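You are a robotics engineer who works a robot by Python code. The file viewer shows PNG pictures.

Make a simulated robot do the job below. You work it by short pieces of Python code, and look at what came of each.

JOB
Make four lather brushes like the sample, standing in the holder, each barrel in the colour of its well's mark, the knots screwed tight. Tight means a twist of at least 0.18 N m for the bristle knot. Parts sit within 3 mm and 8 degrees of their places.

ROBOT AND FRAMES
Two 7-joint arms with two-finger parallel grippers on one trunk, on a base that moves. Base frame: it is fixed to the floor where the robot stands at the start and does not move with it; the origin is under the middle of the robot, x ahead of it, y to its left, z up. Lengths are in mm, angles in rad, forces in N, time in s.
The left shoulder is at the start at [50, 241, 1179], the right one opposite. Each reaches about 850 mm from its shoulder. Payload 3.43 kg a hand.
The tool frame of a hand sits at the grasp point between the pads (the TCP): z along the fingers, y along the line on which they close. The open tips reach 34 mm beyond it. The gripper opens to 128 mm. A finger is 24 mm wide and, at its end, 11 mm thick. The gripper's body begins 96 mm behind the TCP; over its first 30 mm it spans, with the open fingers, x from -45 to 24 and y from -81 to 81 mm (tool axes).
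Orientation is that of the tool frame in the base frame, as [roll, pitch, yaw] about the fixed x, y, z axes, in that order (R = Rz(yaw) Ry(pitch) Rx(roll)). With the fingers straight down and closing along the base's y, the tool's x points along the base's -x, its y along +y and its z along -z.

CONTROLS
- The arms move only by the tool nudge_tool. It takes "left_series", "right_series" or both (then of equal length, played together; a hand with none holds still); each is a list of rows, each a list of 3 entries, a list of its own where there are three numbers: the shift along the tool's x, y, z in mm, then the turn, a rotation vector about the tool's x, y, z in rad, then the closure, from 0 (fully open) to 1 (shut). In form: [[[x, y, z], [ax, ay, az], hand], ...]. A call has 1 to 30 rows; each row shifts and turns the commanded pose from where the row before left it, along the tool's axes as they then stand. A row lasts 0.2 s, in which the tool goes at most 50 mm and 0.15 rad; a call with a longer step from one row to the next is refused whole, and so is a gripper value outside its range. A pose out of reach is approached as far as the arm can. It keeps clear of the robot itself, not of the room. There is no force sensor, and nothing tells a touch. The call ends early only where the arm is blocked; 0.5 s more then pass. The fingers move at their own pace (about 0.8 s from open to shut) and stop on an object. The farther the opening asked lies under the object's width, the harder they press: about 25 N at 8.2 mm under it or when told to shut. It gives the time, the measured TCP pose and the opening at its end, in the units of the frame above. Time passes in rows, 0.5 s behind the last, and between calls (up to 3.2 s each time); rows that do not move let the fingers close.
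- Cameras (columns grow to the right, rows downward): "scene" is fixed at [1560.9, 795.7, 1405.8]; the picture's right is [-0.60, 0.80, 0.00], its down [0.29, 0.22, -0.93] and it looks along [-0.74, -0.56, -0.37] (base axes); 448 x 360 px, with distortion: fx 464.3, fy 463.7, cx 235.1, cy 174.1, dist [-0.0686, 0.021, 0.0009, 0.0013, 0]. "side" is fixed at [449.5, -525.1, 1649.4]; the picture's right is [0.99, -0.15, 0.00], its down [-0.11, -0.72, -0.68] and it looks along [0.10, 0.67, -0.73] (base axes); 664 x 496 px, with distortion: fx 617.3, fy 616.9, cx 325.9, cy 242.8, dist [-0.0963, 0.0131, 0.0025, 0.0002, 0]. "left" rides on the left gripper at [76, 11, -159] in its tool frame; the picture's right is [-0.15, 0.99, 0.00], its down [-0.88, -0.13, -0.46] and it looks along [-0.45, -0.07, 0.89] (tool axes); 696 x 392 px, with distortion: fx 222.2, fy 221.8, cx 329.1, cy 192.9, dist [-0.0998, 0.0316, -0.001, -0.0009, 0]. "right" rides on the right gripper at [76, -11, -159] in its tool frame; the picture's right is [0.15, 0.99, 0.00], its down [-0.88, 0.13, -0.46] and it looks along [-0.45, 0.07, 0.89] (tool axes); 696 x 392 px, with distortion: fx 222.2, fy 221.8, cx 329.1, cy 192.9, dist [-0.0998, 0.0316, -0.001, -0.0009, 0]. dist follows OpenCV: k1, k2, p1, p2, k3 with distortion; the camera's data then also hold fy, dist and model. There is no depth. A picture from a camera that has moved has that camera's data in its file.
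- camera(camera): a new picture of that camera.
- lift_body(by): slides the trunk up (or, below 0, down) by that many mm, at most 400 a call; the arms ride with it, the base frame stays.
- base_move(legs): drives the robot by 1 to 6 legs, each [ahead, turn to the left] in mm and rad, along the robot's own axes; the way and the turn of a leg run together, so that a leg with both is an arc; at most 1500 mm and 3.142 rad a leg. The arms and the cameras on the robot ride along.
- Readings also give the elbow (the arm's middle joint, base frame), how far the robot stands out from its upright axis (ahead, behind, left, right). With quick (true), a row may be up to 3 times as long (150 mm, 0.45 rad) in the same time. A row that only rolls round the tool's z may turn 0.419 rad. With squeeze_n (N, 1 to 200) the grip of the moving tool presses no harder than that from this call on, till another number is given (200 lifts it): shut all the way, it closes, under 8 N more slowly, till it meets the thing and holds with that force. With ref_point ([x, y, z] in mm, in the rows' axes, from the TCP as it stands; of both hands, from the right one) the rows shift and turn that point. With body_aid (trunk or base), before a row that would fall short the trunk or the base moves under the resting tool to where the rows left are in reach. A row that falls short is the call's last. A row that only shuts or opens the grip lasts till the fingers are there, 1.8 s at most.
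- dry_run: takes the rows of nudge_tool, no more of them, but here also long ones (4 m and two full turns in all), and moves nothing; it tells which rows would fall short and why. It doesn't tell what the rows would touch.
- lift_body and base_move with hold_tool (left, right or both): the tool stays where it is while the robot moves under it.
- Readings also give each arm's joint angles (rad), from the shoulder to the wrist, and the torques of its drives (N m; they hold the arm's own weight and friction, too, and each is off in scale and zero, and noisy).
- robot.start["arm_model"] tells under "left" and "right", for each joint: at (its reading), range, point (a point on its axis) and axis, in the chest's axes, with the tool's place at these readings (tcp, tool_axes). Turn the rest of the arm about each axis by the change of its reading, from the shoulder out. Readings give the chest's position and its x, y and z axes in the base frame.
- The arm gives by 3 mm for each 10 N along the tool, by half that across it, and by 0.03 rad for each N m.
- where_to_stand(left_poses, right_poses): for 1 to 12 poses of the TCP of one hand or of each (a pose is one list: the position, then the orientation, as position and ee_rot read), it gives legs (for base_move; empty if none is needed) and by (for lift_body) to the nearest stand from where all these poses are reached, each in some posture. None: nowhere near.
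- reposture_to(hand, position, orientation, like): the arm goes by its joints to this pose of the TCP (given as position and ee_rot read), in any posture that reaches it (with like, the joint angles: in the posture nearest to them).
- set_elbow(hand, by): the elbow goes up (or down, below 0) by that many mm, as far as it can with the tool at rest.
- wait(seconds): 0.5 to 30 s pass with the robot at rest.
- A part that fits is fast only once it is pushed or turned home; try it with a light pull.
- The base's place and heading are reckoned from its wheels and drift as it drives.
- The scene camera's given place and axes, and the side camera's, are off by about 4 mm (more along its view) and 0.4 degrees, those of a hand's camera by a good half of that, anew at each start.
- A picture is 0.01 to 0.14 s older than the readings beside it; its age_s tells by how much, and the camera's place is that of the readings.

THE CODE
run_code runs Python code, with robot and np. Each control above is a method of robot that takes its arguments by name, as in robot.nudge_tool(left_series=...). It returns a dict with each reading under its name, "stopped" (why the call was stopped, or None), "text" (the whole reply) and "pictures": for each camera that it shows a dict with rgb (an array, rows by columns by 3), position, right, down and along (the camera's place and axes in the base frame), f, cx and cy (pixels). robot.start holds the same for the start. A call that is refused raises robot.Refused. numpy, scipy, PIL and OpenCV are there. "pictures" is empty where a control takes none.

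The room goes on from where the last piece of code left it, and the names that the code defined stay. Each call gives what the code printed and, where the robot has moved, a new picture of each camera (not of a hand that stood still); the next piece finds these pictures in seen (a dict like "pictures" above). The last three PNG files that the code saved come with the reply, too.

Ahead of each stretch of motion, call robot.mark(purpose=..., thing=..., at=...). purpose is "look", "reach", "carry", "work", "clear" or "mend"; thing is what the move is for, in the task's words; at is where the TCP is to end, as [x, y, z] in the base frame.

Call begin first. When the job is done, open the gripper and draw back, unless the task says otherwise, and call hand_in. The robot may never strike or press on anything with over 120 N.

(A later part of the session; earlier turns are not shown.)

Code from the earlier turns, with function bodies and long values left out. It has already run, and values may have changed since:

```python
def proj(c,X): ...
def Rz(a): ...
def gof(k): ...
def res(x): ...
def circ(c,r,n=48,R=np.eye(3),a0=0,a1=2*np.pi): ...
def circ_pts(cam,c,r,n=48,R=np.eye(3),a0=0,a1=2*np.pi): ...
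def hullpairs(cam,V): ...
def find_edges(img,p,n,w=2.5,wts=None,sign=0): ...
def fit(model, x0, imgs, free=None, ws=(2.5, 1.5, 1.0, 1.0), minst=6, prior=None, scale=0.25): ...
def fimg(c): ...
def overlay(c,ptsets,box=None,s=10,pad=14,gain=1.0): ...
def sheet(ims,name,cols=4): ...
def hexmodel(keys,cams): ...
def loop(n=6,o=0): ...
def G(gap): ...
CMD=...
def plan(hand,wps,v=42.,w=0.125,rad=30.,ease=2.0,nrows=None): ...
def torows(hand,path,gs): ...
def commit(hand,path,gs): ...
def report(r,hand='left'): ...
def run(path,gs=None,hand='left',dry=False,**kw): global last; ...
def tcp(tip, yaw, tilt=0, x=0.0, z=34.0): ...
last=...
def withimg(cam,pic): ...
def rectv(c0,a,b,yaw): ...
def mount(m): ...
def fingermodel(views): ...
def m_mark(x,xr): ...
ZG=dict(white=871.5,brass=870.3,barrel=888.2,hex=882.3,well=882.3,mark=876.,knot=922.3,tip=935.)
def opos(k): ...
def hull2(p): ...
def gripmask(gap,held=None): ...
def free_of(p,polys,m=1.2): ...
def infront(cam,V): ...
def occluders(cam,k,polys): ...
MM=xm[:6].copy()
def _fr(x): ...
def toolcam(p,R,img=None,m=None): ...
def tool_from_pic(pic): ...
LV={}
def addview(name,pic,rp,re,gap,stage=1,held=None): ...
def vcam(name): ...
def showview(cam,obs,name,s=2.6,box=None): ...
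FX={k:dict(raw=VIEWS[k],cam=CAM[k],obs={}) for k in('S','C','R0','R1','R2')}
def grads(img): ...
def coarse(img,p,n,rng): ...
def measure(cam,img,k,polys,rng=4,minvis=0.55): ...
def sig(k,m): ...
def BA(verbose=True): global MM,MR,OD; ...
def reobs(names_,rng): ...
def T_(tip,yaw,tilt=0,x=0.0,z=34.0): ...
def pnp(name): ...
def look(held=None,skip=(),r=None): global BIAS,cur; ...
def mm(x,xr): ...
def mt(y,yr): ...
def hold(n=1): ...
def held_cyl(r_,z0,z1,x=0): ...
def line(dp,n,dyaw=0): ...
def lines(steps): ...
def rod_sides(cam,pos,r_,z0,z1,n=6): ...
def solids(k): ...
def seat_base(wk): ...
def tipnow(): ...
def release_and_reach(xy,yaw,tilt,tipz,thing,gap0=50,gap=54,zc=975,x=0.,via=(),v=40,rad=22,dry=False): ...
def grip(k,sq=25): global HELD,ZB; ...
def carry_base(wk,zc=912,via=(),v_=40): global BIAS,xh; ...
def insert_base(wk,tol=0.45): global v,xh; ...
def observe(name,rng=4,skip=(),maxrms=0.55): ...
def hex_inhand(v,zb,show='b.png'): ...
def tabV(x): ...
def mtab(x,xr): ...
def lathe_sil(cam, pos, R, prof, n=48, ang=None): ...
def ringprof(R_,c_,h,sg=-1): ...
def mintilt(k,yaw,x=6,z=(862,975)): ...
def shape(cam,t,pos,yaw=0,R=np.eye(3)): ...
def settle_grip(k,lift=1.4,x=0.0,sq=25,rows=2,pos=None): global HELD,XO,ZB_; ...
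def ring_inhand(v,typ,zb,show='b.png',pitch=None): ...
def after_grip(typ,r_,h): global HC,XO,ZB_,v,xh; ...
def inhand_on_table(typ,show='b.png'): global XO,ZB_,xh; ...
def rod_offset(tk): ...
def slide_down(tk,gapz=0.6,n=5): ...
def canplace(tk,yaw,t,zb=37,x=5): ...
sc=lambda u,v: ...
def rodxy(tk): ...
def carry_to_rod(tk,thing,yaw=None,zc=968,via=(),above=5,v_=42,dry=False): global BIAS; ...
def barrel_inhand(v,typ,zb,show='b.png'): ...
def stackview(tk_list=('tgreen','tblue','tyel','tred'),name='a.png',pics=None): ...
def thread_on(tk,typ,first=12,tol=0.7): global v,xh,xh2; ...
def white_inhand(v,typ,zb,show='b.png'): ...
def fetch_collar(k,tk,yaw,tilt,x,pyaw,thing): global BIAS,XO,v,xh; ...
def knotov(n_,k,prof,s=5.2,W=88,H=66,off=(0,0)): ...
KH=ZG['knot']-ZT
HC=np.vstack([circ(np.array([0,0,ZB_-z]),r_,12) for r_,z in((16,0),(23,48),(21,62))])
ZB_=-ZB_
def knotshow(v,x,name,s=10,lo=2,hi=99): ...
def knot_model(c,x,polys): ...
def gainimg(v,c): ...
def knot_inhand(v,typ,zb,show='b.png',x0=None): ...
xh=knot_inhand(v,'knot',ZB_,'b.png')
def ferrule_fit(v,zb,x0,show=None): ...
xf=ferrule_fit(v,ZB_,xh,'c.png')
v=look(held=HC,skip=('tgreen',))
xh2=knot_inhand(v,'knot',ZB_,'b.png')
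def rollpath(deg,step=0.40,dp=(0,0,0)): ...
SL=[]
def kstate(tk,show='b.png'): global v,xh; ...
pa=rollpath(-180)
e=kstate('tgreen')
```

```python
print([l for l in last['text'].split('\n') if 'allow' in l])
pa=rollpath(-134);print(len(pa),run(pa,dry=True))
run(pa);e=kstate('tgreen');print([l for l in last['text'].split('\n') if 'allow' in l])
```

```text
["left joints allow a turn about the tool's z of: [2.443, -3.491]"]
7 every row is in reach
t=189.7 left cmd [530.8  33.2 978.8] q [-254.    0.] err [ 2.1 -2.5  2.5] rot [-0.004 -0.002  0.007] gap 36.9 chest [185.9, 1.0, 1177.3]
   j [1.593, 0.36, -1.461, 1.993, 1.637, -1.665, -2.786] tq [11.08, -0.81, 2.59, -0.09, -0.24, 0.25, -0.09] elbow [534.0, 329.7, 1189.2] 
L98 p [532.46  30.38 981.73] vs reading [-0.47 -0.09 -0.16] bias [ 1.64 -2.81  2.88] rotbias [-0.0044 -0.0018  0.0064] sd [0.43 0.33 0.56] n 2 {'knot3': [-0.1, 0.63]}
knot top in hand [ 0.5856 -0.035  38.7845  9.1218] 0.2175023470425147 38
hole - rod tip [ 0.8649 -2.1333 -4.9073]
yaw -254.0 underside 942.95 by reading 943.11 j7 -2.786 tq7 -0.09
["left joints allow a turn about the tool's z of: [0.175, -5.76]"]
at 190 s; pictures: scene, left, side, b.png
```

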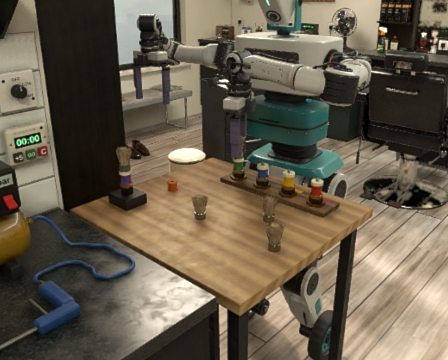

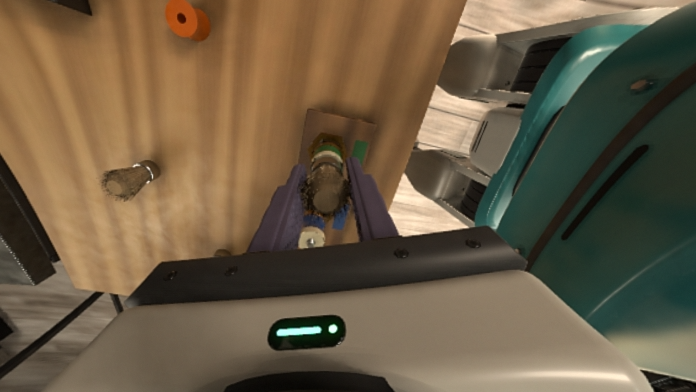

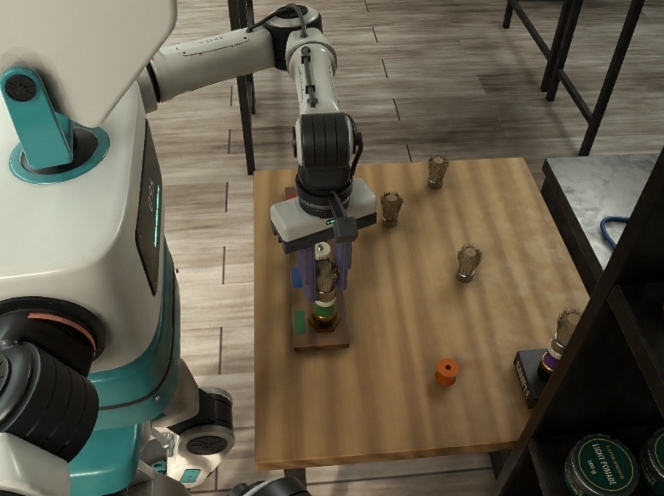

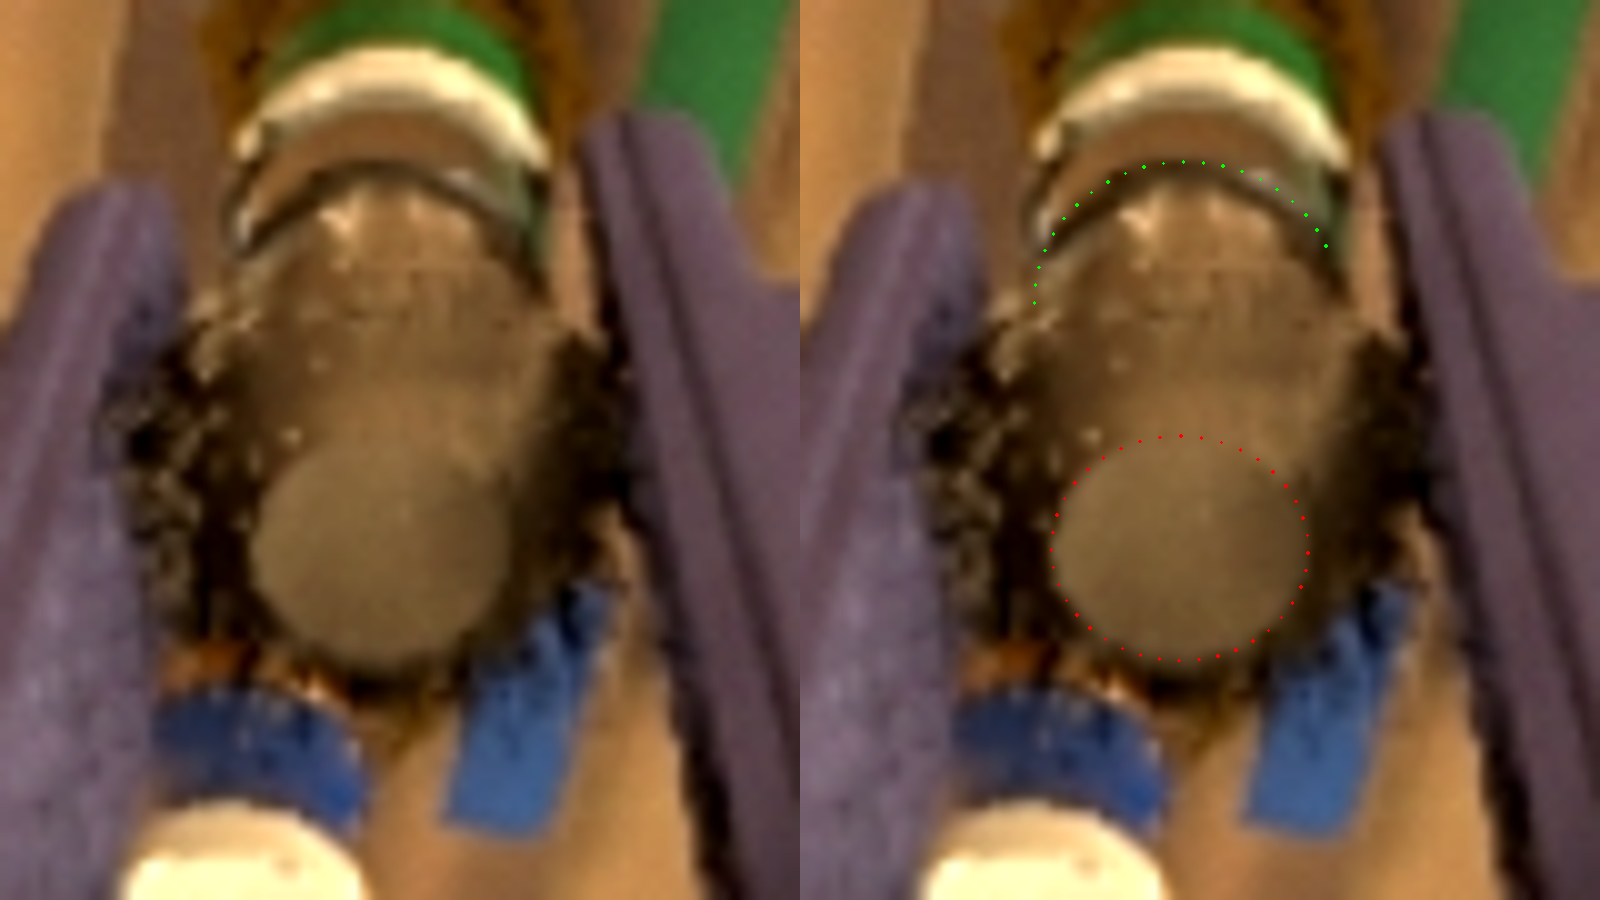

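```python
def regrip(tk,deg=318,sq=10,gap=54,dz=0.,k=0.8):
    global ZB_,v
    v0=LV[cur];zu=v0['p'][2]-ZB_;zr=v0['p0'][2]-ZB_
    e=np.r_[rodxy(tk)-v0['p'][:2],0]*k+[0,0,dz];c=CMD['left']
    p1=c['p']+e
    angs=[0.14];rem=np.radians(deg)-0.14-0.2;n=int(np.ceil(rem/0.41));angs+= [rem/n]*n+[0.2]
    pa=hold(1)+[(p1,Rz(a)@c['R'],c['q']+[np.degrees(a),0]) for a in np.cumsum(angs)];pa+= [pa[-1]]
    gs=[G(gap)]*(len(pa)-1)+[1.0]
    d=run(pa,gs,dry=True)
    if not d.startswith('every'): print(d);raise RuntimeError('reach')
    run(pa,gs,squeeze_n=sq)
    v=look(held=HC,skip=(tk,));ZB_=0.5*((v['p'][2]-zu)+(v['p0'][2]-zr));print('ZB',ZB_,[l for l in last['text'].split('\n') if 'allow' in l])
regrip('tgreen',deg=320,dz=0.5)
xh=knot_inhand(v,'knot',ZB_,'b.png');e=rod_offset('tgreen')
```

```text
t=195.2 left cmd [530.4  34.3 979.3] q [66.  0.] err [ 1.3 -2.7  1.9] rot [0.003 0.002 0.007] gap 37.4 chest [185.5, 0.6, 1179.6]
   j [1.763, 0.361, -1.644, 1.995, 1.737, -1.496, 2.78] tq [12.61, -0.1, 4.77, -1.13, 0.06, -0.07, -0.05] elbow [527.0, 332.8, 1235.9] 
L99 p [531.68  31.97 979.99] vs reading [-0.21  0.4  -0.54] bias [ 1.33 -2.35  0.64] rotbias [0.0035 0.0021 0.0052] sd [0.28 0.23 0.4 ] n 2 {}
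ZB 37.22967291384788 ["left joints allow a turn about the tool's z of: [5.76, -0.175]"]
knot top in hand [-0.5814 -0.0441 37.2297  9.1632] 0.15806981247549776 40
hole - rod tip [ 0.0114  0.8207 -5.0979]
at 195 s; pictures: scene, left, side, b.png
```

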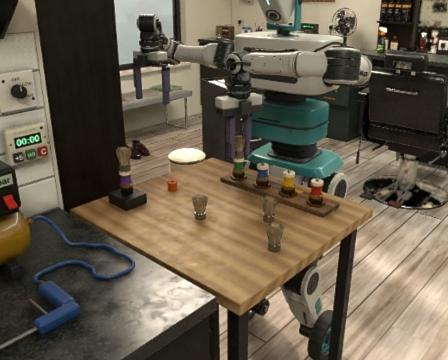

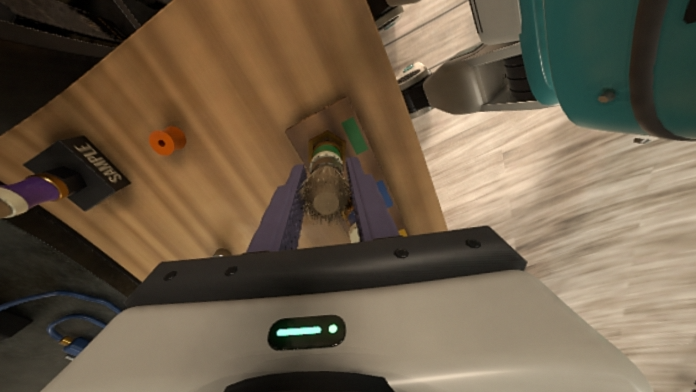

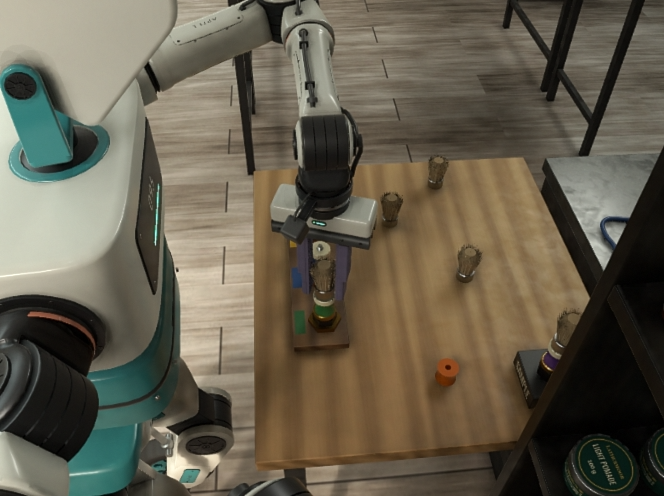

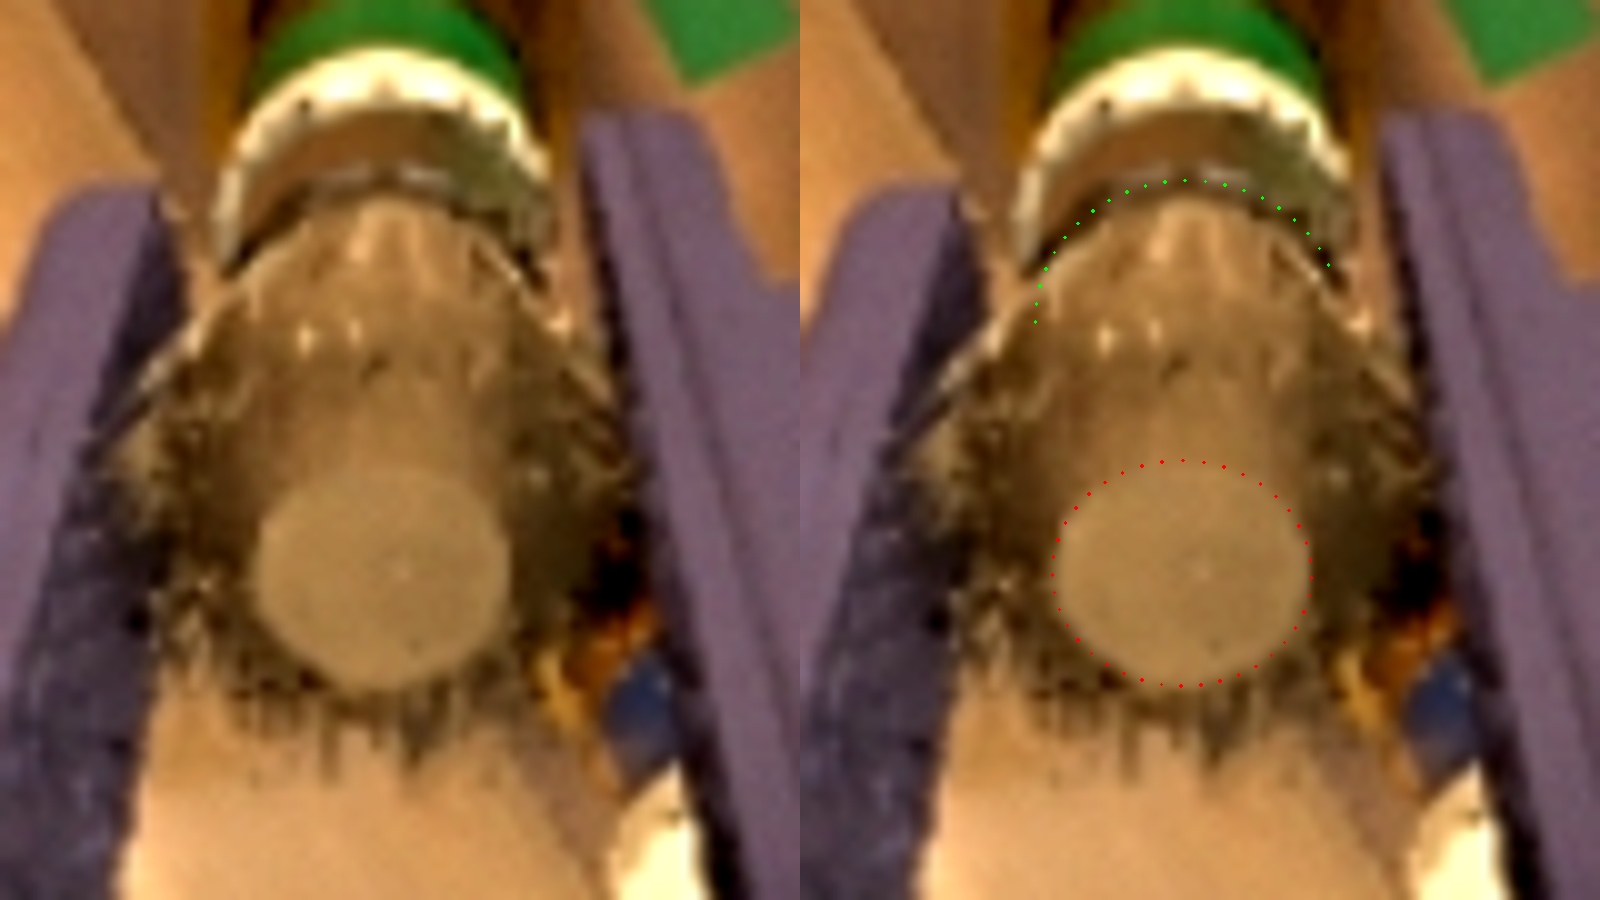

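```python
def stroke(deg,dz=-2.4,sq=None,step=0.40):
    kw={} if sq is None else dict(squeeze_n=sq)
    c=CMD['left'];a=np.radians(abs(deg))
    try:
        if SCREW_OK[0] is False: raise robot.Refused('known')
        pa=rollpath(-abs(deg),step);n=len(pa)
        pa=[(p+[0,0,dz*min(1,0.25+0.75*(i+1)/n)],R,q) for i,(p,R,q) in enumerate(pa)]
        run(pa,**kw);SCREW_OK[0]=True
    except robot.Refused as ex:
        print('refused:',ex);SCREW_OK[0]=False
        rem=a-0.14-0.2;n=int(np.ceil(rem/step));angs=np.cumsum([0.14]+[rem/n]*n+[0.2])
        run([(c['p']+[0,0,dz],Rz(-t)@c['R'],c['q']+[-np.degrees(t),0]) for t in angs],**kw)
SCREW_OK=[None]
stroke(320,dz=-2.6);e=kstate('tgreen');print(SCREW_OK)
```

```text
t=198.7 left cmd [530.4  34.3 976.7] q [-254.    0.] err [ 1.4 -1.7  1.2] rot [ 0.005 -0.003  0.004] gap 37.4 chest [186.4, -0.2, 1175.8]
   j [1.604, 0.358, -1.473, 1.997, 1.642, -1.662, -2.786] tq [11.58, -0.7, 3.79, -0.11, 0.08, 0.07, 0.04] elbow [533.5, 332.1, 1189.5] 
L100 p [531.23  31.51 978.34] vs reading [ 0.02 -0.53  0.16] bias [ 0.88 -2.81  1.59] rotbias [ 0.0055 -0.0021  0.0029] sd [0.43 0.32 0.55] n 2 {}
knot top in hand [-0.7482 -0.1696 37.2297  9.1675] 0.20537477280801641 36
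hole - rod tip [-0.6001  0.6864 -6.745 ]
yaw -254.00000000000006 underside 941.11 by reading 940.95 j7 -2.786 tq7 0.04
[True]
at 199 s; pictures: scene, left, side, b.png
```

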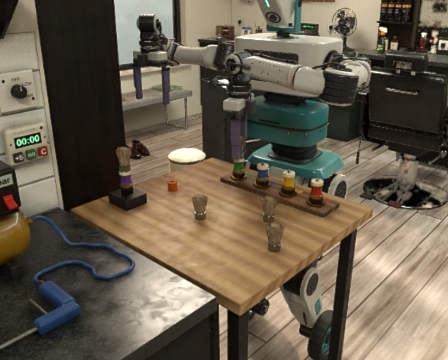

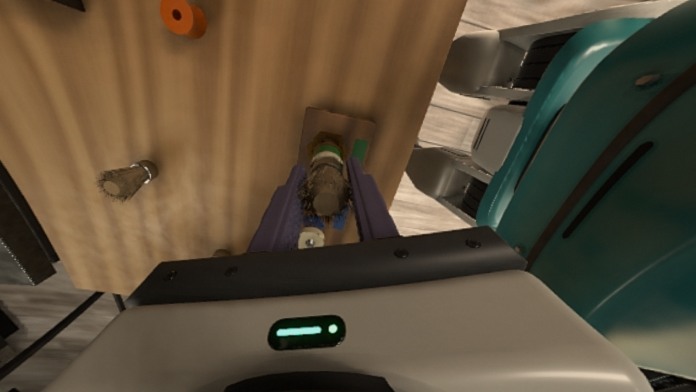

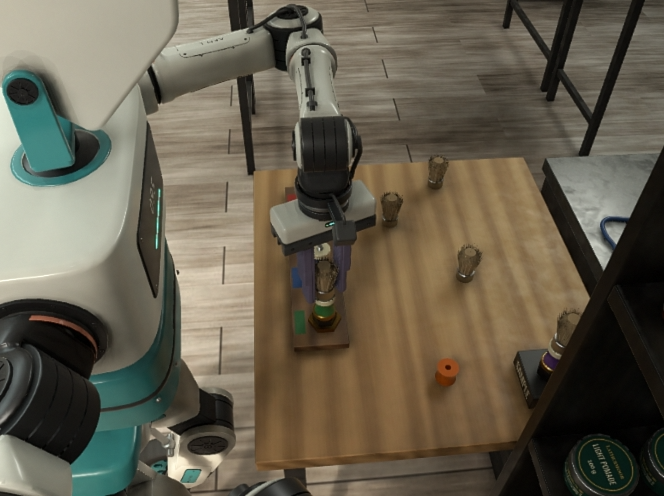

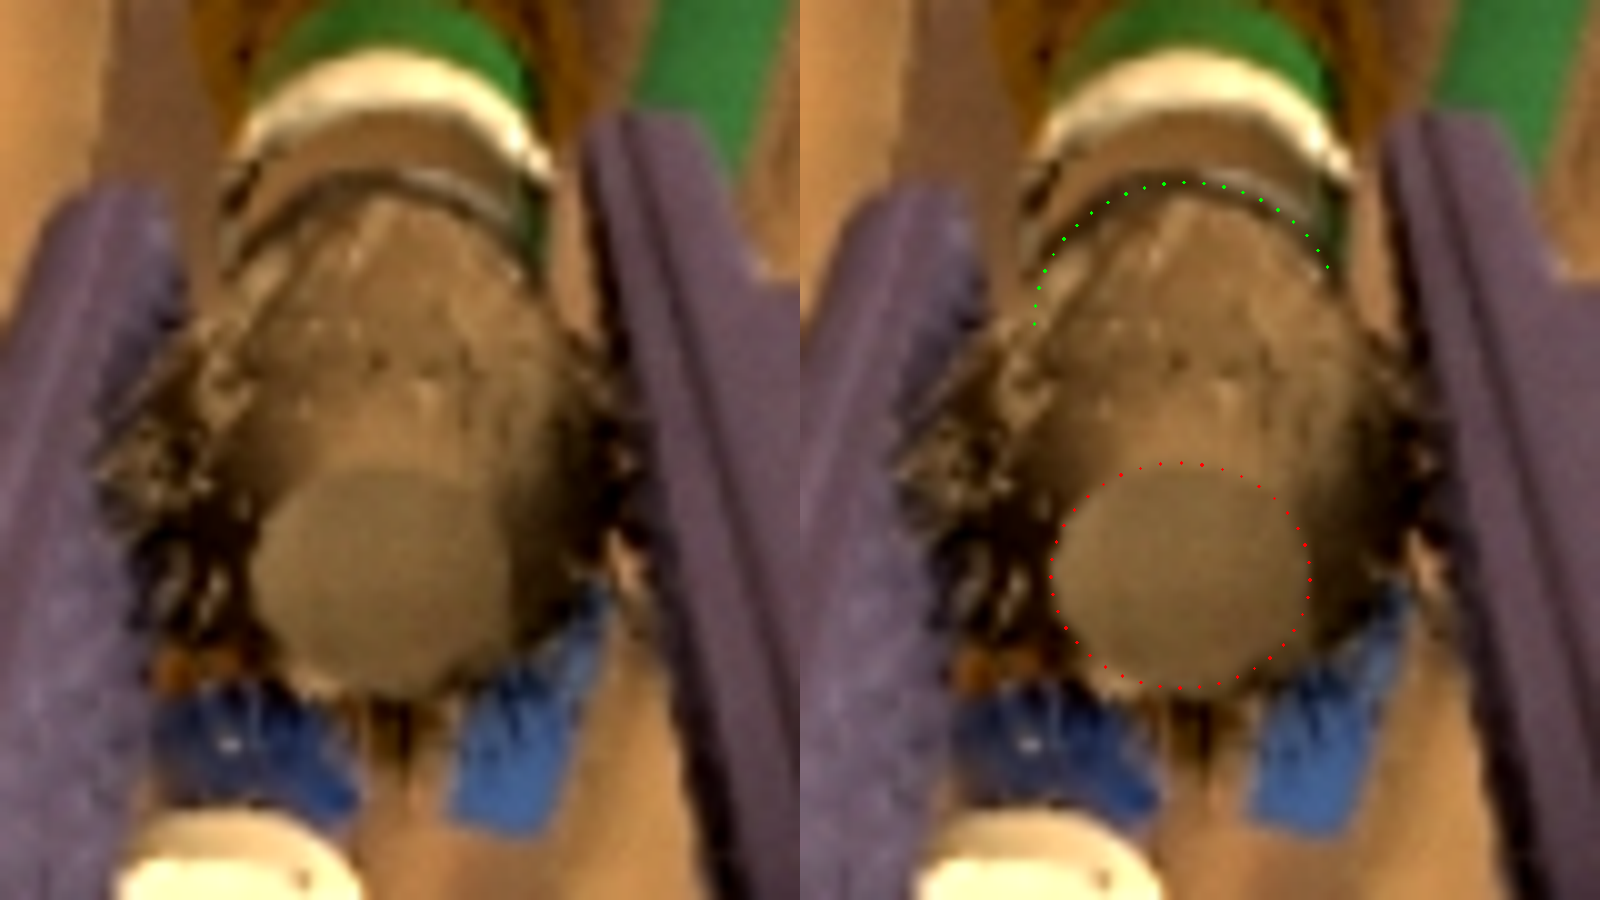

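```python
regrip('tgreen',deg=320,dz=0.0)
xh=knot_inhand(v,'knot',ZB_,'a.png');e=rod_offset('tgreen')
stroke(130,dz=-1.6,step=0.33);e=kstate('tgreen')
```

```text
t=203.8 left cmd [530.9  34.5 976.7] q [66.  0.] err [ 0.6 -3.4  0.7] rot [0.002 0.003 0.005] gap 37.9 chest [185.8, 0.9, 1179.2]
   j [1.754, 0.36, -1.639, 1.997, 1.728, -1.501, 2.784] tq [12.6, 0.09, 4.79, -0.75, 0.03, -0.02, 0.0] elbow [526.4, 331.0, 1230.8] 
L101 p [531.59  31.9  977.34] vs reading [-0.24  0.67 -0.12] bias [ 0.73 -2.65  0.59] rotbias [0.0034 0.0022 0.0044] sd [0.27 0.23 0.39] n 2 {}
ZB 36.363388820479656 ["left joints allow a turn about the tool's z of: [5.76, -0.175]"]
knot top in hand [-1.4965 -0.0541 36.3634  9.2158] 0.16440850129585094 40
hole - rod tip [ 0.2935  1.5778 -6.8826]
t=205.9 left cmd [530.9  34.5 975.1] q [-64.   0.] err [ 1.  -3.6  1.8] rot [ 0.001  0.001 -0.001] gap 37.9 chest [185.8, 0.5, 1177.7]
   j [1.67, 0.363, -1.555, 1.995, 1.679, -1.58, 0.518] tq [11.75, -0.53, 3.92, -0.59, 0.04, -0.08, -0.09] elbow [531.0, 329.6, 1206.6] 
L102 p [532.04  31.4  976.85] vs reading [-0.19  0.22 -0.19] bias [ 1.18 -3.15  1.7 ] rotbias [ 0.0012  0.0004 -0.0001] sd [0.21 0.2  0.51] n 4 {'tblue': [-1.63, -1.83]}
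knot top in hand [-1.6654 -0.3188 36.3634  9.3191] 0.2283077304298492 38
hole - rod tip [ 0.6026 -1.9879 -7.371 ]
yaw -64.00000000000011 underside 940.49 by reading 940.67 j7 0.518 tq7 -0.09
at 206 s; pictures: scene, left, side, a.png, b.png
```

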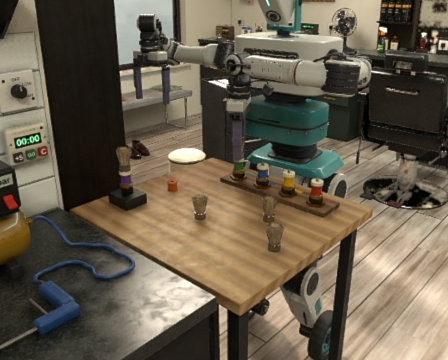

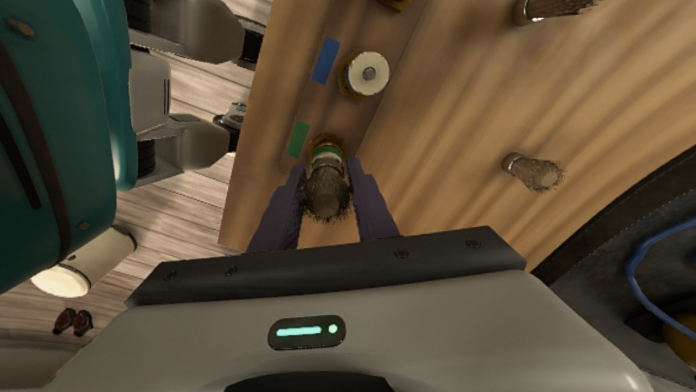

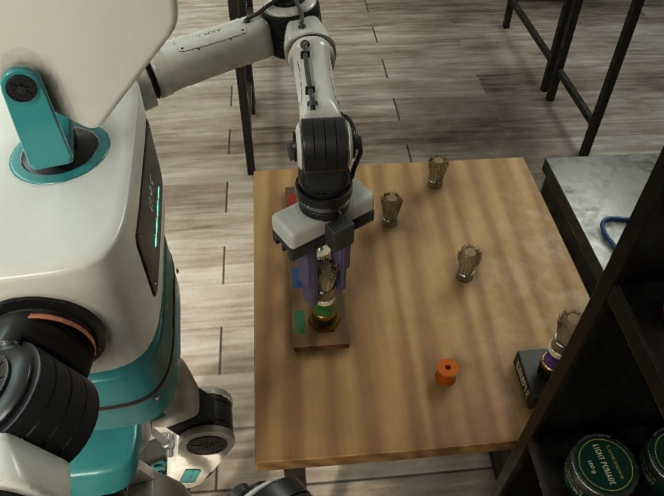

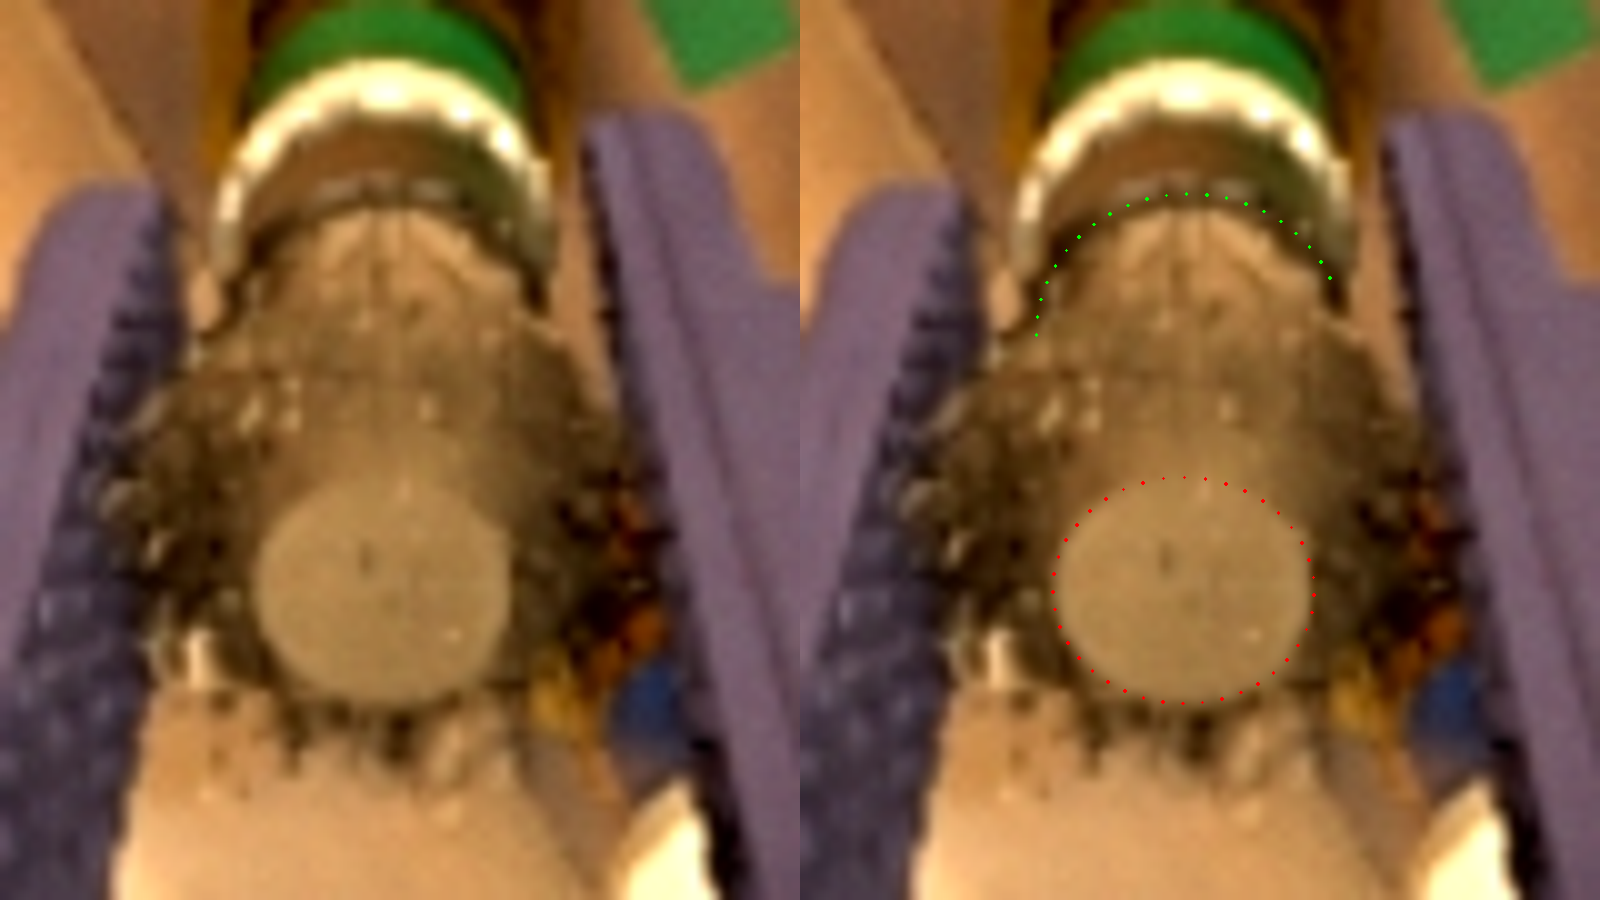

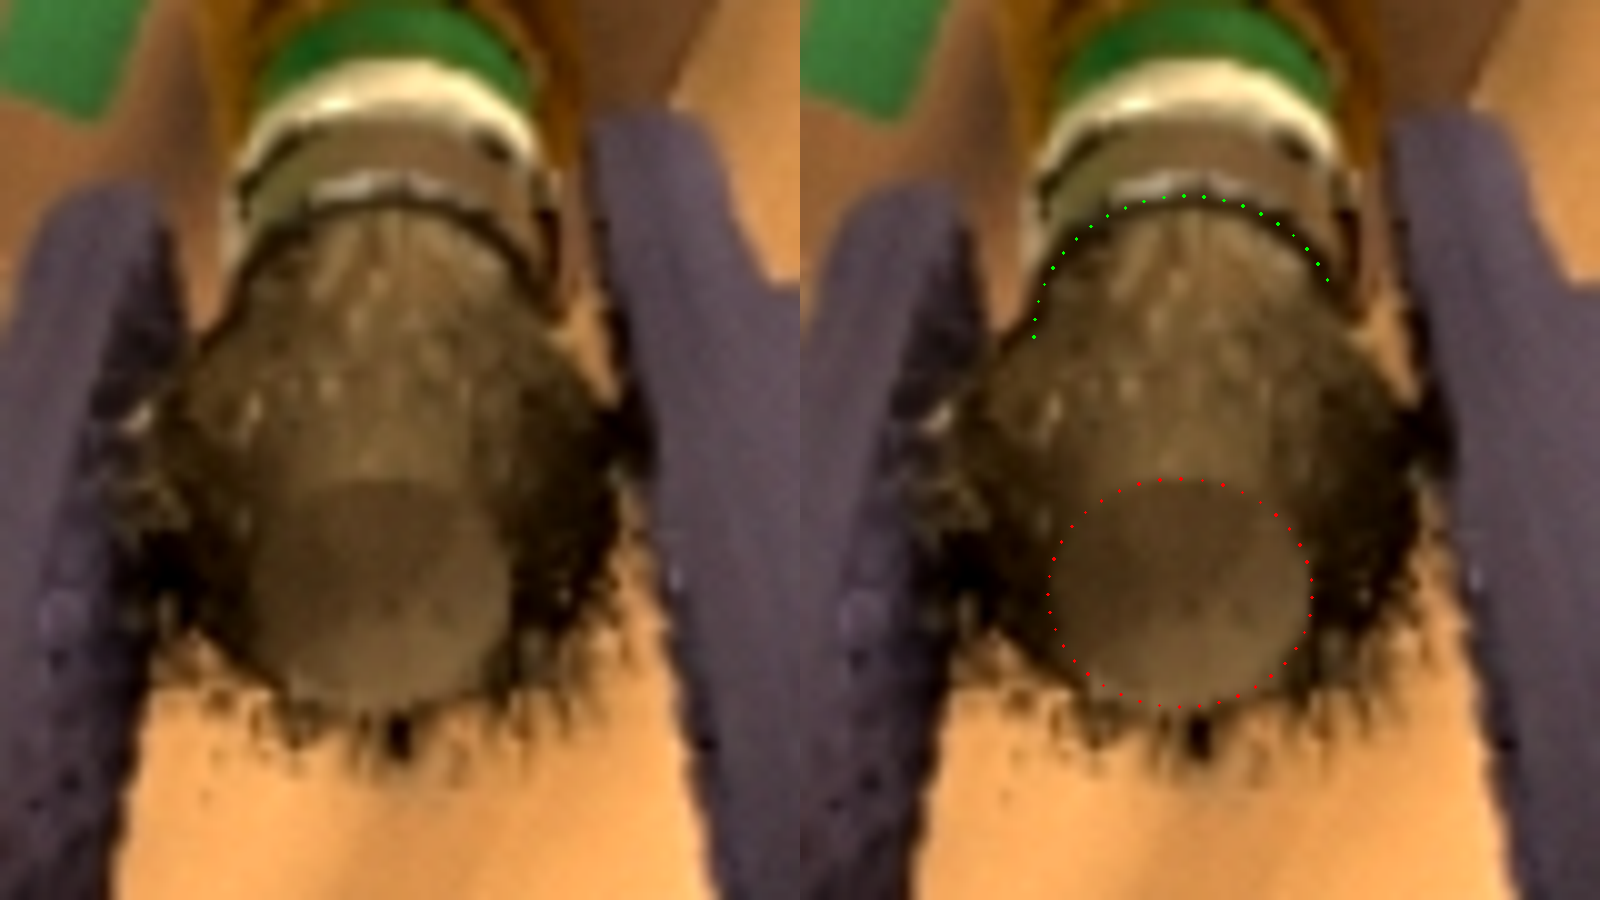

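```python
stroke(100,dz=-0.5,step=0.3);e=kstate('tgreen','a.png')
if last['left_joint torques'][6]>-0.16:
    stroke(90,dz=-0.5,step=0.3);e=kstate('tgreen','b.png')
```

```text
t=207.8 left cmd [530.9  34.5 974.6] q [-164.    0.] err [ 1.5 -1.6  1.6] rot [ 0.001  0.002 -0.005] gap 37.9 chest [185.2, 0.7, 1180.5]
   j [1.618, 0.361, -1.51, 1.995, 1.646, -1.625, -1.229] tq [11.71, -0.57, 4.41, -0.28, -0.1, 0.05, -0.09] elbow [532.5, 330.0, 1196.4] 
L103 p [531.82  31.67 976.43] vs reading [-0.88 -0.43 -0.01] bias [ 0.96 -2.88  1.78] rotbias [ 0.001   0.0029 -0.0061] sd [0.21 0.26 0.26] n 7 {'tred': [-1.47, -0.56]}
knot top in hand [-1.4218 -0.1697 36.3634  9.1818] 0.17860603981343845 39
hole - rod tip [-1.5697 -0.3098 -7.7921]
yaw -164.0000000000001 underside 940.07 by reading 940.08 j7 -1.229 tq7 -0.09
t=209.5 left cmd [530.9  34.5 974.1] q [-254.    0.] err [ 1.4 -1.1  1.8] rot [-0.004 -0.001  0.001] gap 37.9 chest [185.2, 0.1, 1180.6]
   j [1.573, 0.365, -1.471, 2.004, 1.613, -1.656, -2.789] tq [11.46, 0.04, 4.18, 0.12, 0.27, 0.07, -0.07] elbow [534.6, 334.5, 1184.1] 
L104 p [532.19  31.96 975.59] vs reading [-0.55 -0.67 -0.09] bias [ 1.33 -2.58  1.44] rotbias [-0.0036 -0.001   0.0006] sd [0.44 0.34 0.55] n 2 {'knot3': [-0.07, 0.83]}
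knot top in hand [-1.9091 -0.2756 36.3634  9.3861] 0.2895362651122183 40
hole - rod tip [ 0.096   1.9497 -8.6366]
yaw -254.0000000000001 underside 939.22 by reading 939.32 j7 -2.789 tq7 -0.07
at 209 s; pictures: scene, left, side, a.png, b.png
```

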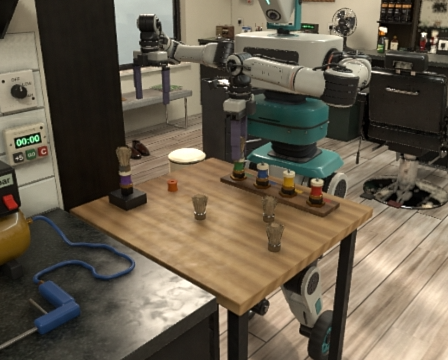

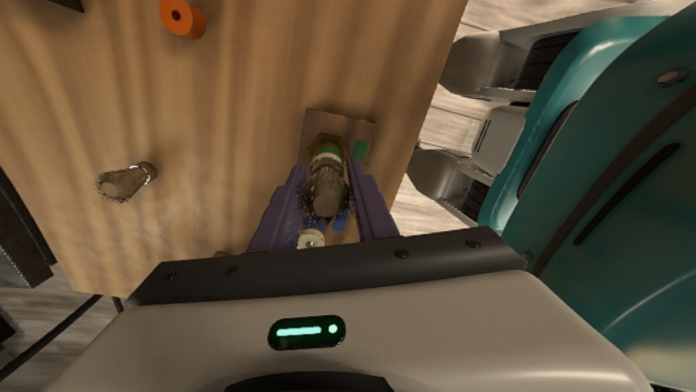

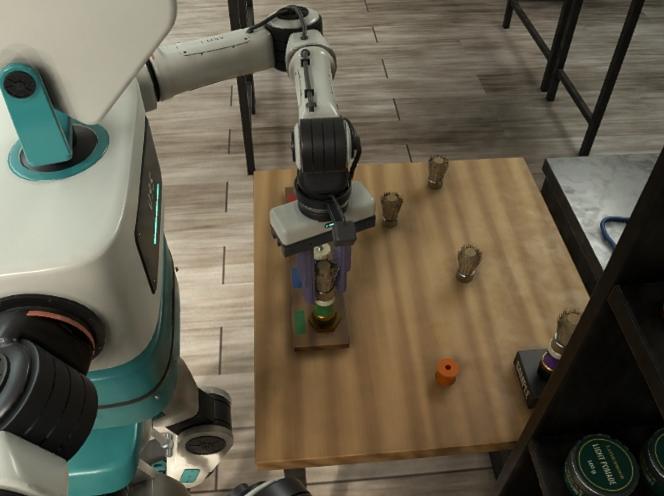

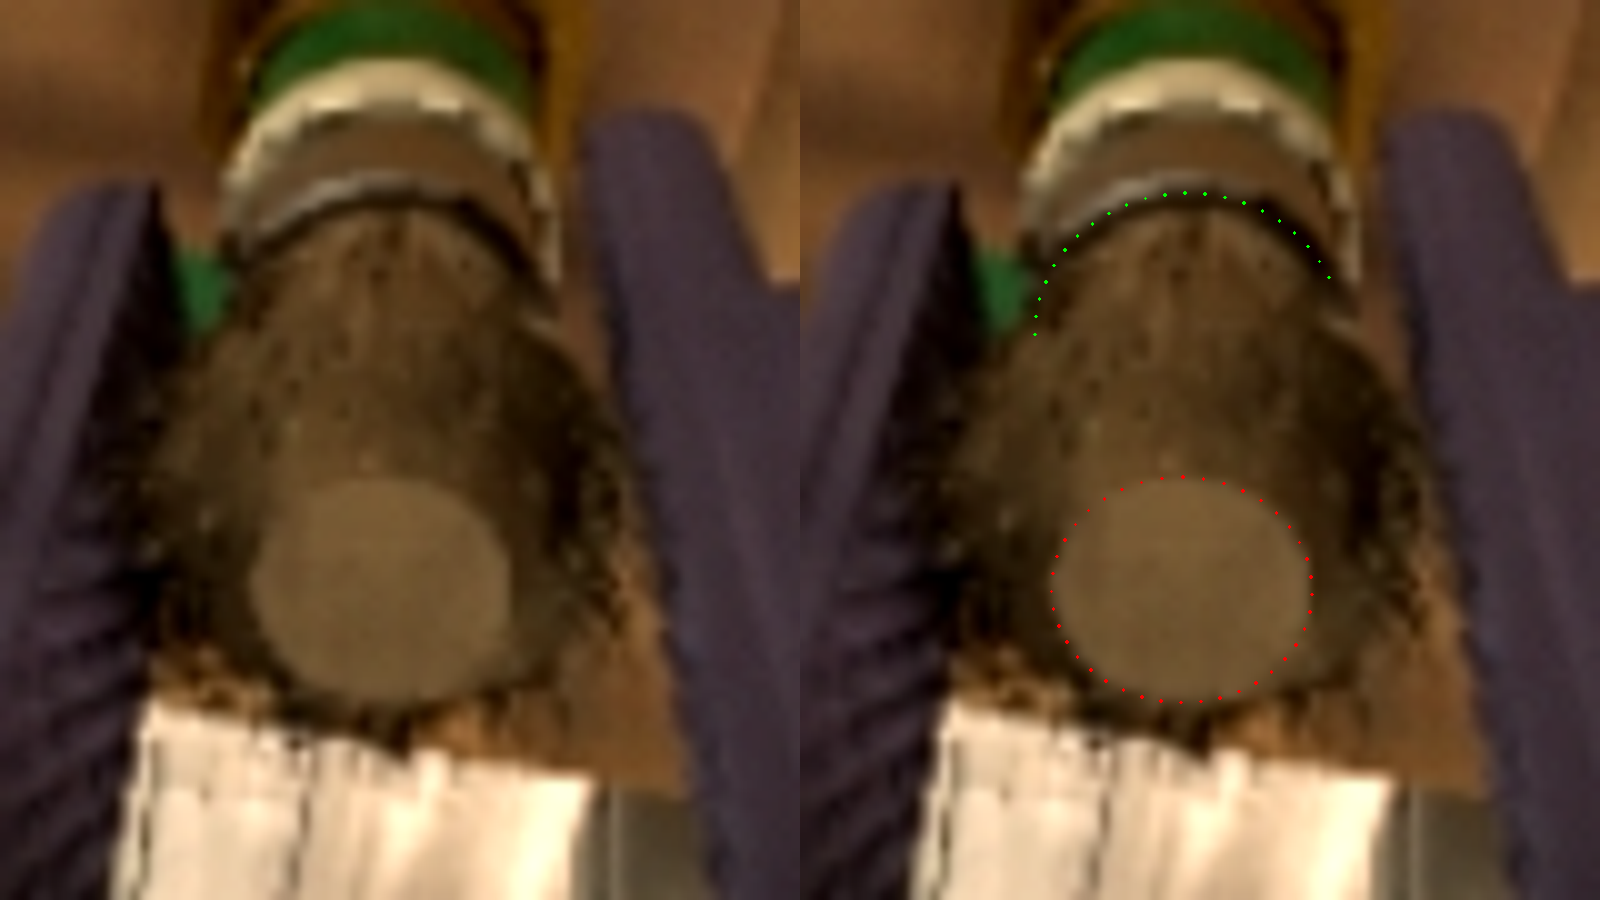

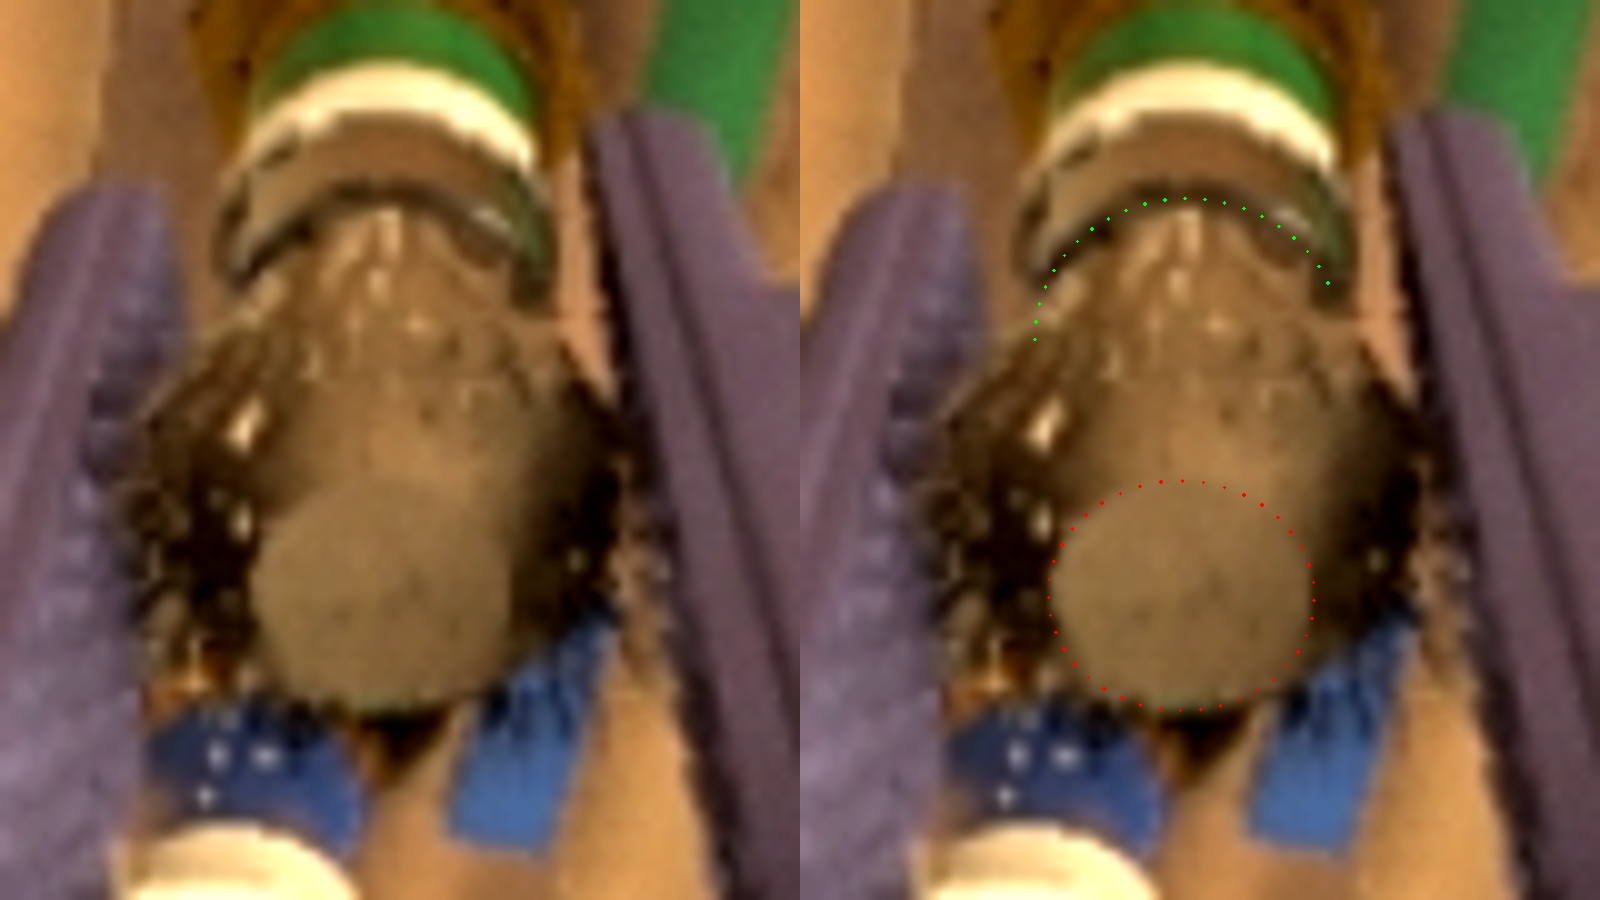

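```python
rx=rodxy('tgreen')
for n_ in ['L%d'%i for i in range(94,105)]:
    v_=LV[n_];c=gainimg(v_,mount(MM));polys=gripmask(v_['gap'])
    x,inf=fit(lambda x,xr:knot_model(c,x,polys),[-0.5,0,37.5,0,0,9.1],{'i':fimg(c)},free=[0,1,5],ws=(2.5,1.5,1,1),minst=3)
    top=np.array([x[0],x[1],37.5-KH]);cp=c['position'];d=top-cp
    P0=v_['p']+v_['R']@cp;D=v_['R']@d
    t=((rx-P0[:2])@D[:2])/(D[:2]@D[:2]);P=P0+t*D
    tr=9.1/x[5];Pr=P0+tr*D
    print(n_,'yaw',round(np.degrees(np.arctan2(-v_['R'][1,0],-v_['R'][0,0]))),'hand z',round(v_['p'][2],2),'on-axis underside',round(P[2]-KH,2),'miss',np.round(P[:2]-rx,2),'by radius',round(Pr[2]-KH,2),round(inf['rms'],2))
ims=[]
for key,cn,s in(('S','side',11),('C','scene',14)):
    pic=robot.camera(camera=cn)['pictures'][cn];c=withimg(FX[key]['cam'],pic)
    sets=[(proj(c,circ([*rx,z],r_,24)),col) for z,r_,col in((929.5,16,'red'),(939.7,16,'lime'),(955.7,14,'cyan'),(1000.8,9,'yellow'))]
    allp=np.vstack([p for p,_ in sets]);box=(int(allp[:,0].min()-14),int(allp[:,1].min()-10),int(allp[:,0].max()+14),int(allp[:,1].max()+22))
    ims+=[overlay(c,sets,box=box,s=s,gain=1.4),overlay(c,[(np.zeros((1,2)),'red')],box=box,s=s,gain=1.4)]
sheet(ims[:2],'a.png',2);sheet(ims[2:],'b.png',2)
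```

```text
L94 yaw 60 hand z 991.93 on-axis underside 954.28 miss [ 0.7  -0.58] by radius 952.96 0.15
L95 yaw 60 hand z 983.55 on-axis underside 945.5 miss [ 0.9  -0.74] by radius 944.76 0.14
L96 yaw 60 hand z 983.51 on-axis underside 944.38 miss [ 0.65 -0.53] by radius 944.94 0.15
L97 yaw -120 hand z 982.68 on-axis underside 944.6 miss [ 1.09 -0.92] by radius 943.64 0.2
L98 yaw 106 hand z 981.73 on-axis underside 939.42 miss [0.54 0.06] by radius 943.32 0.2
L99 yaw 66 hand z 979.99 on-axis underside 943.75 miss [-0.19  0.12] by radius 943.89 0.15
L100 yaw 106 hand z 978.34 on-axis underside 941.82 miss [-0.71 -0.07] by radius 942.05 0.2
L101 yaw 66 hand z 977.34 on-axis underside 943.36 miss [-0.33  0.22] by radius 942.74 0.16
L102 yaw -64 hand z 976.85 on-axis underside 944.24 miss [0.04 0.01] by radius 943.94 0.23
L103 yaw -164 hand z 976.43 on-axis underside 942.54 miss [ 0.03 -0.26] by radius 941.47 0.2
L104 yaw 106 hand z 975.59 on-axis underside 942.94 miss [0.26 0.03] by radius 943.24 0.29
at 209 s; pictures: a.png, b.png
```

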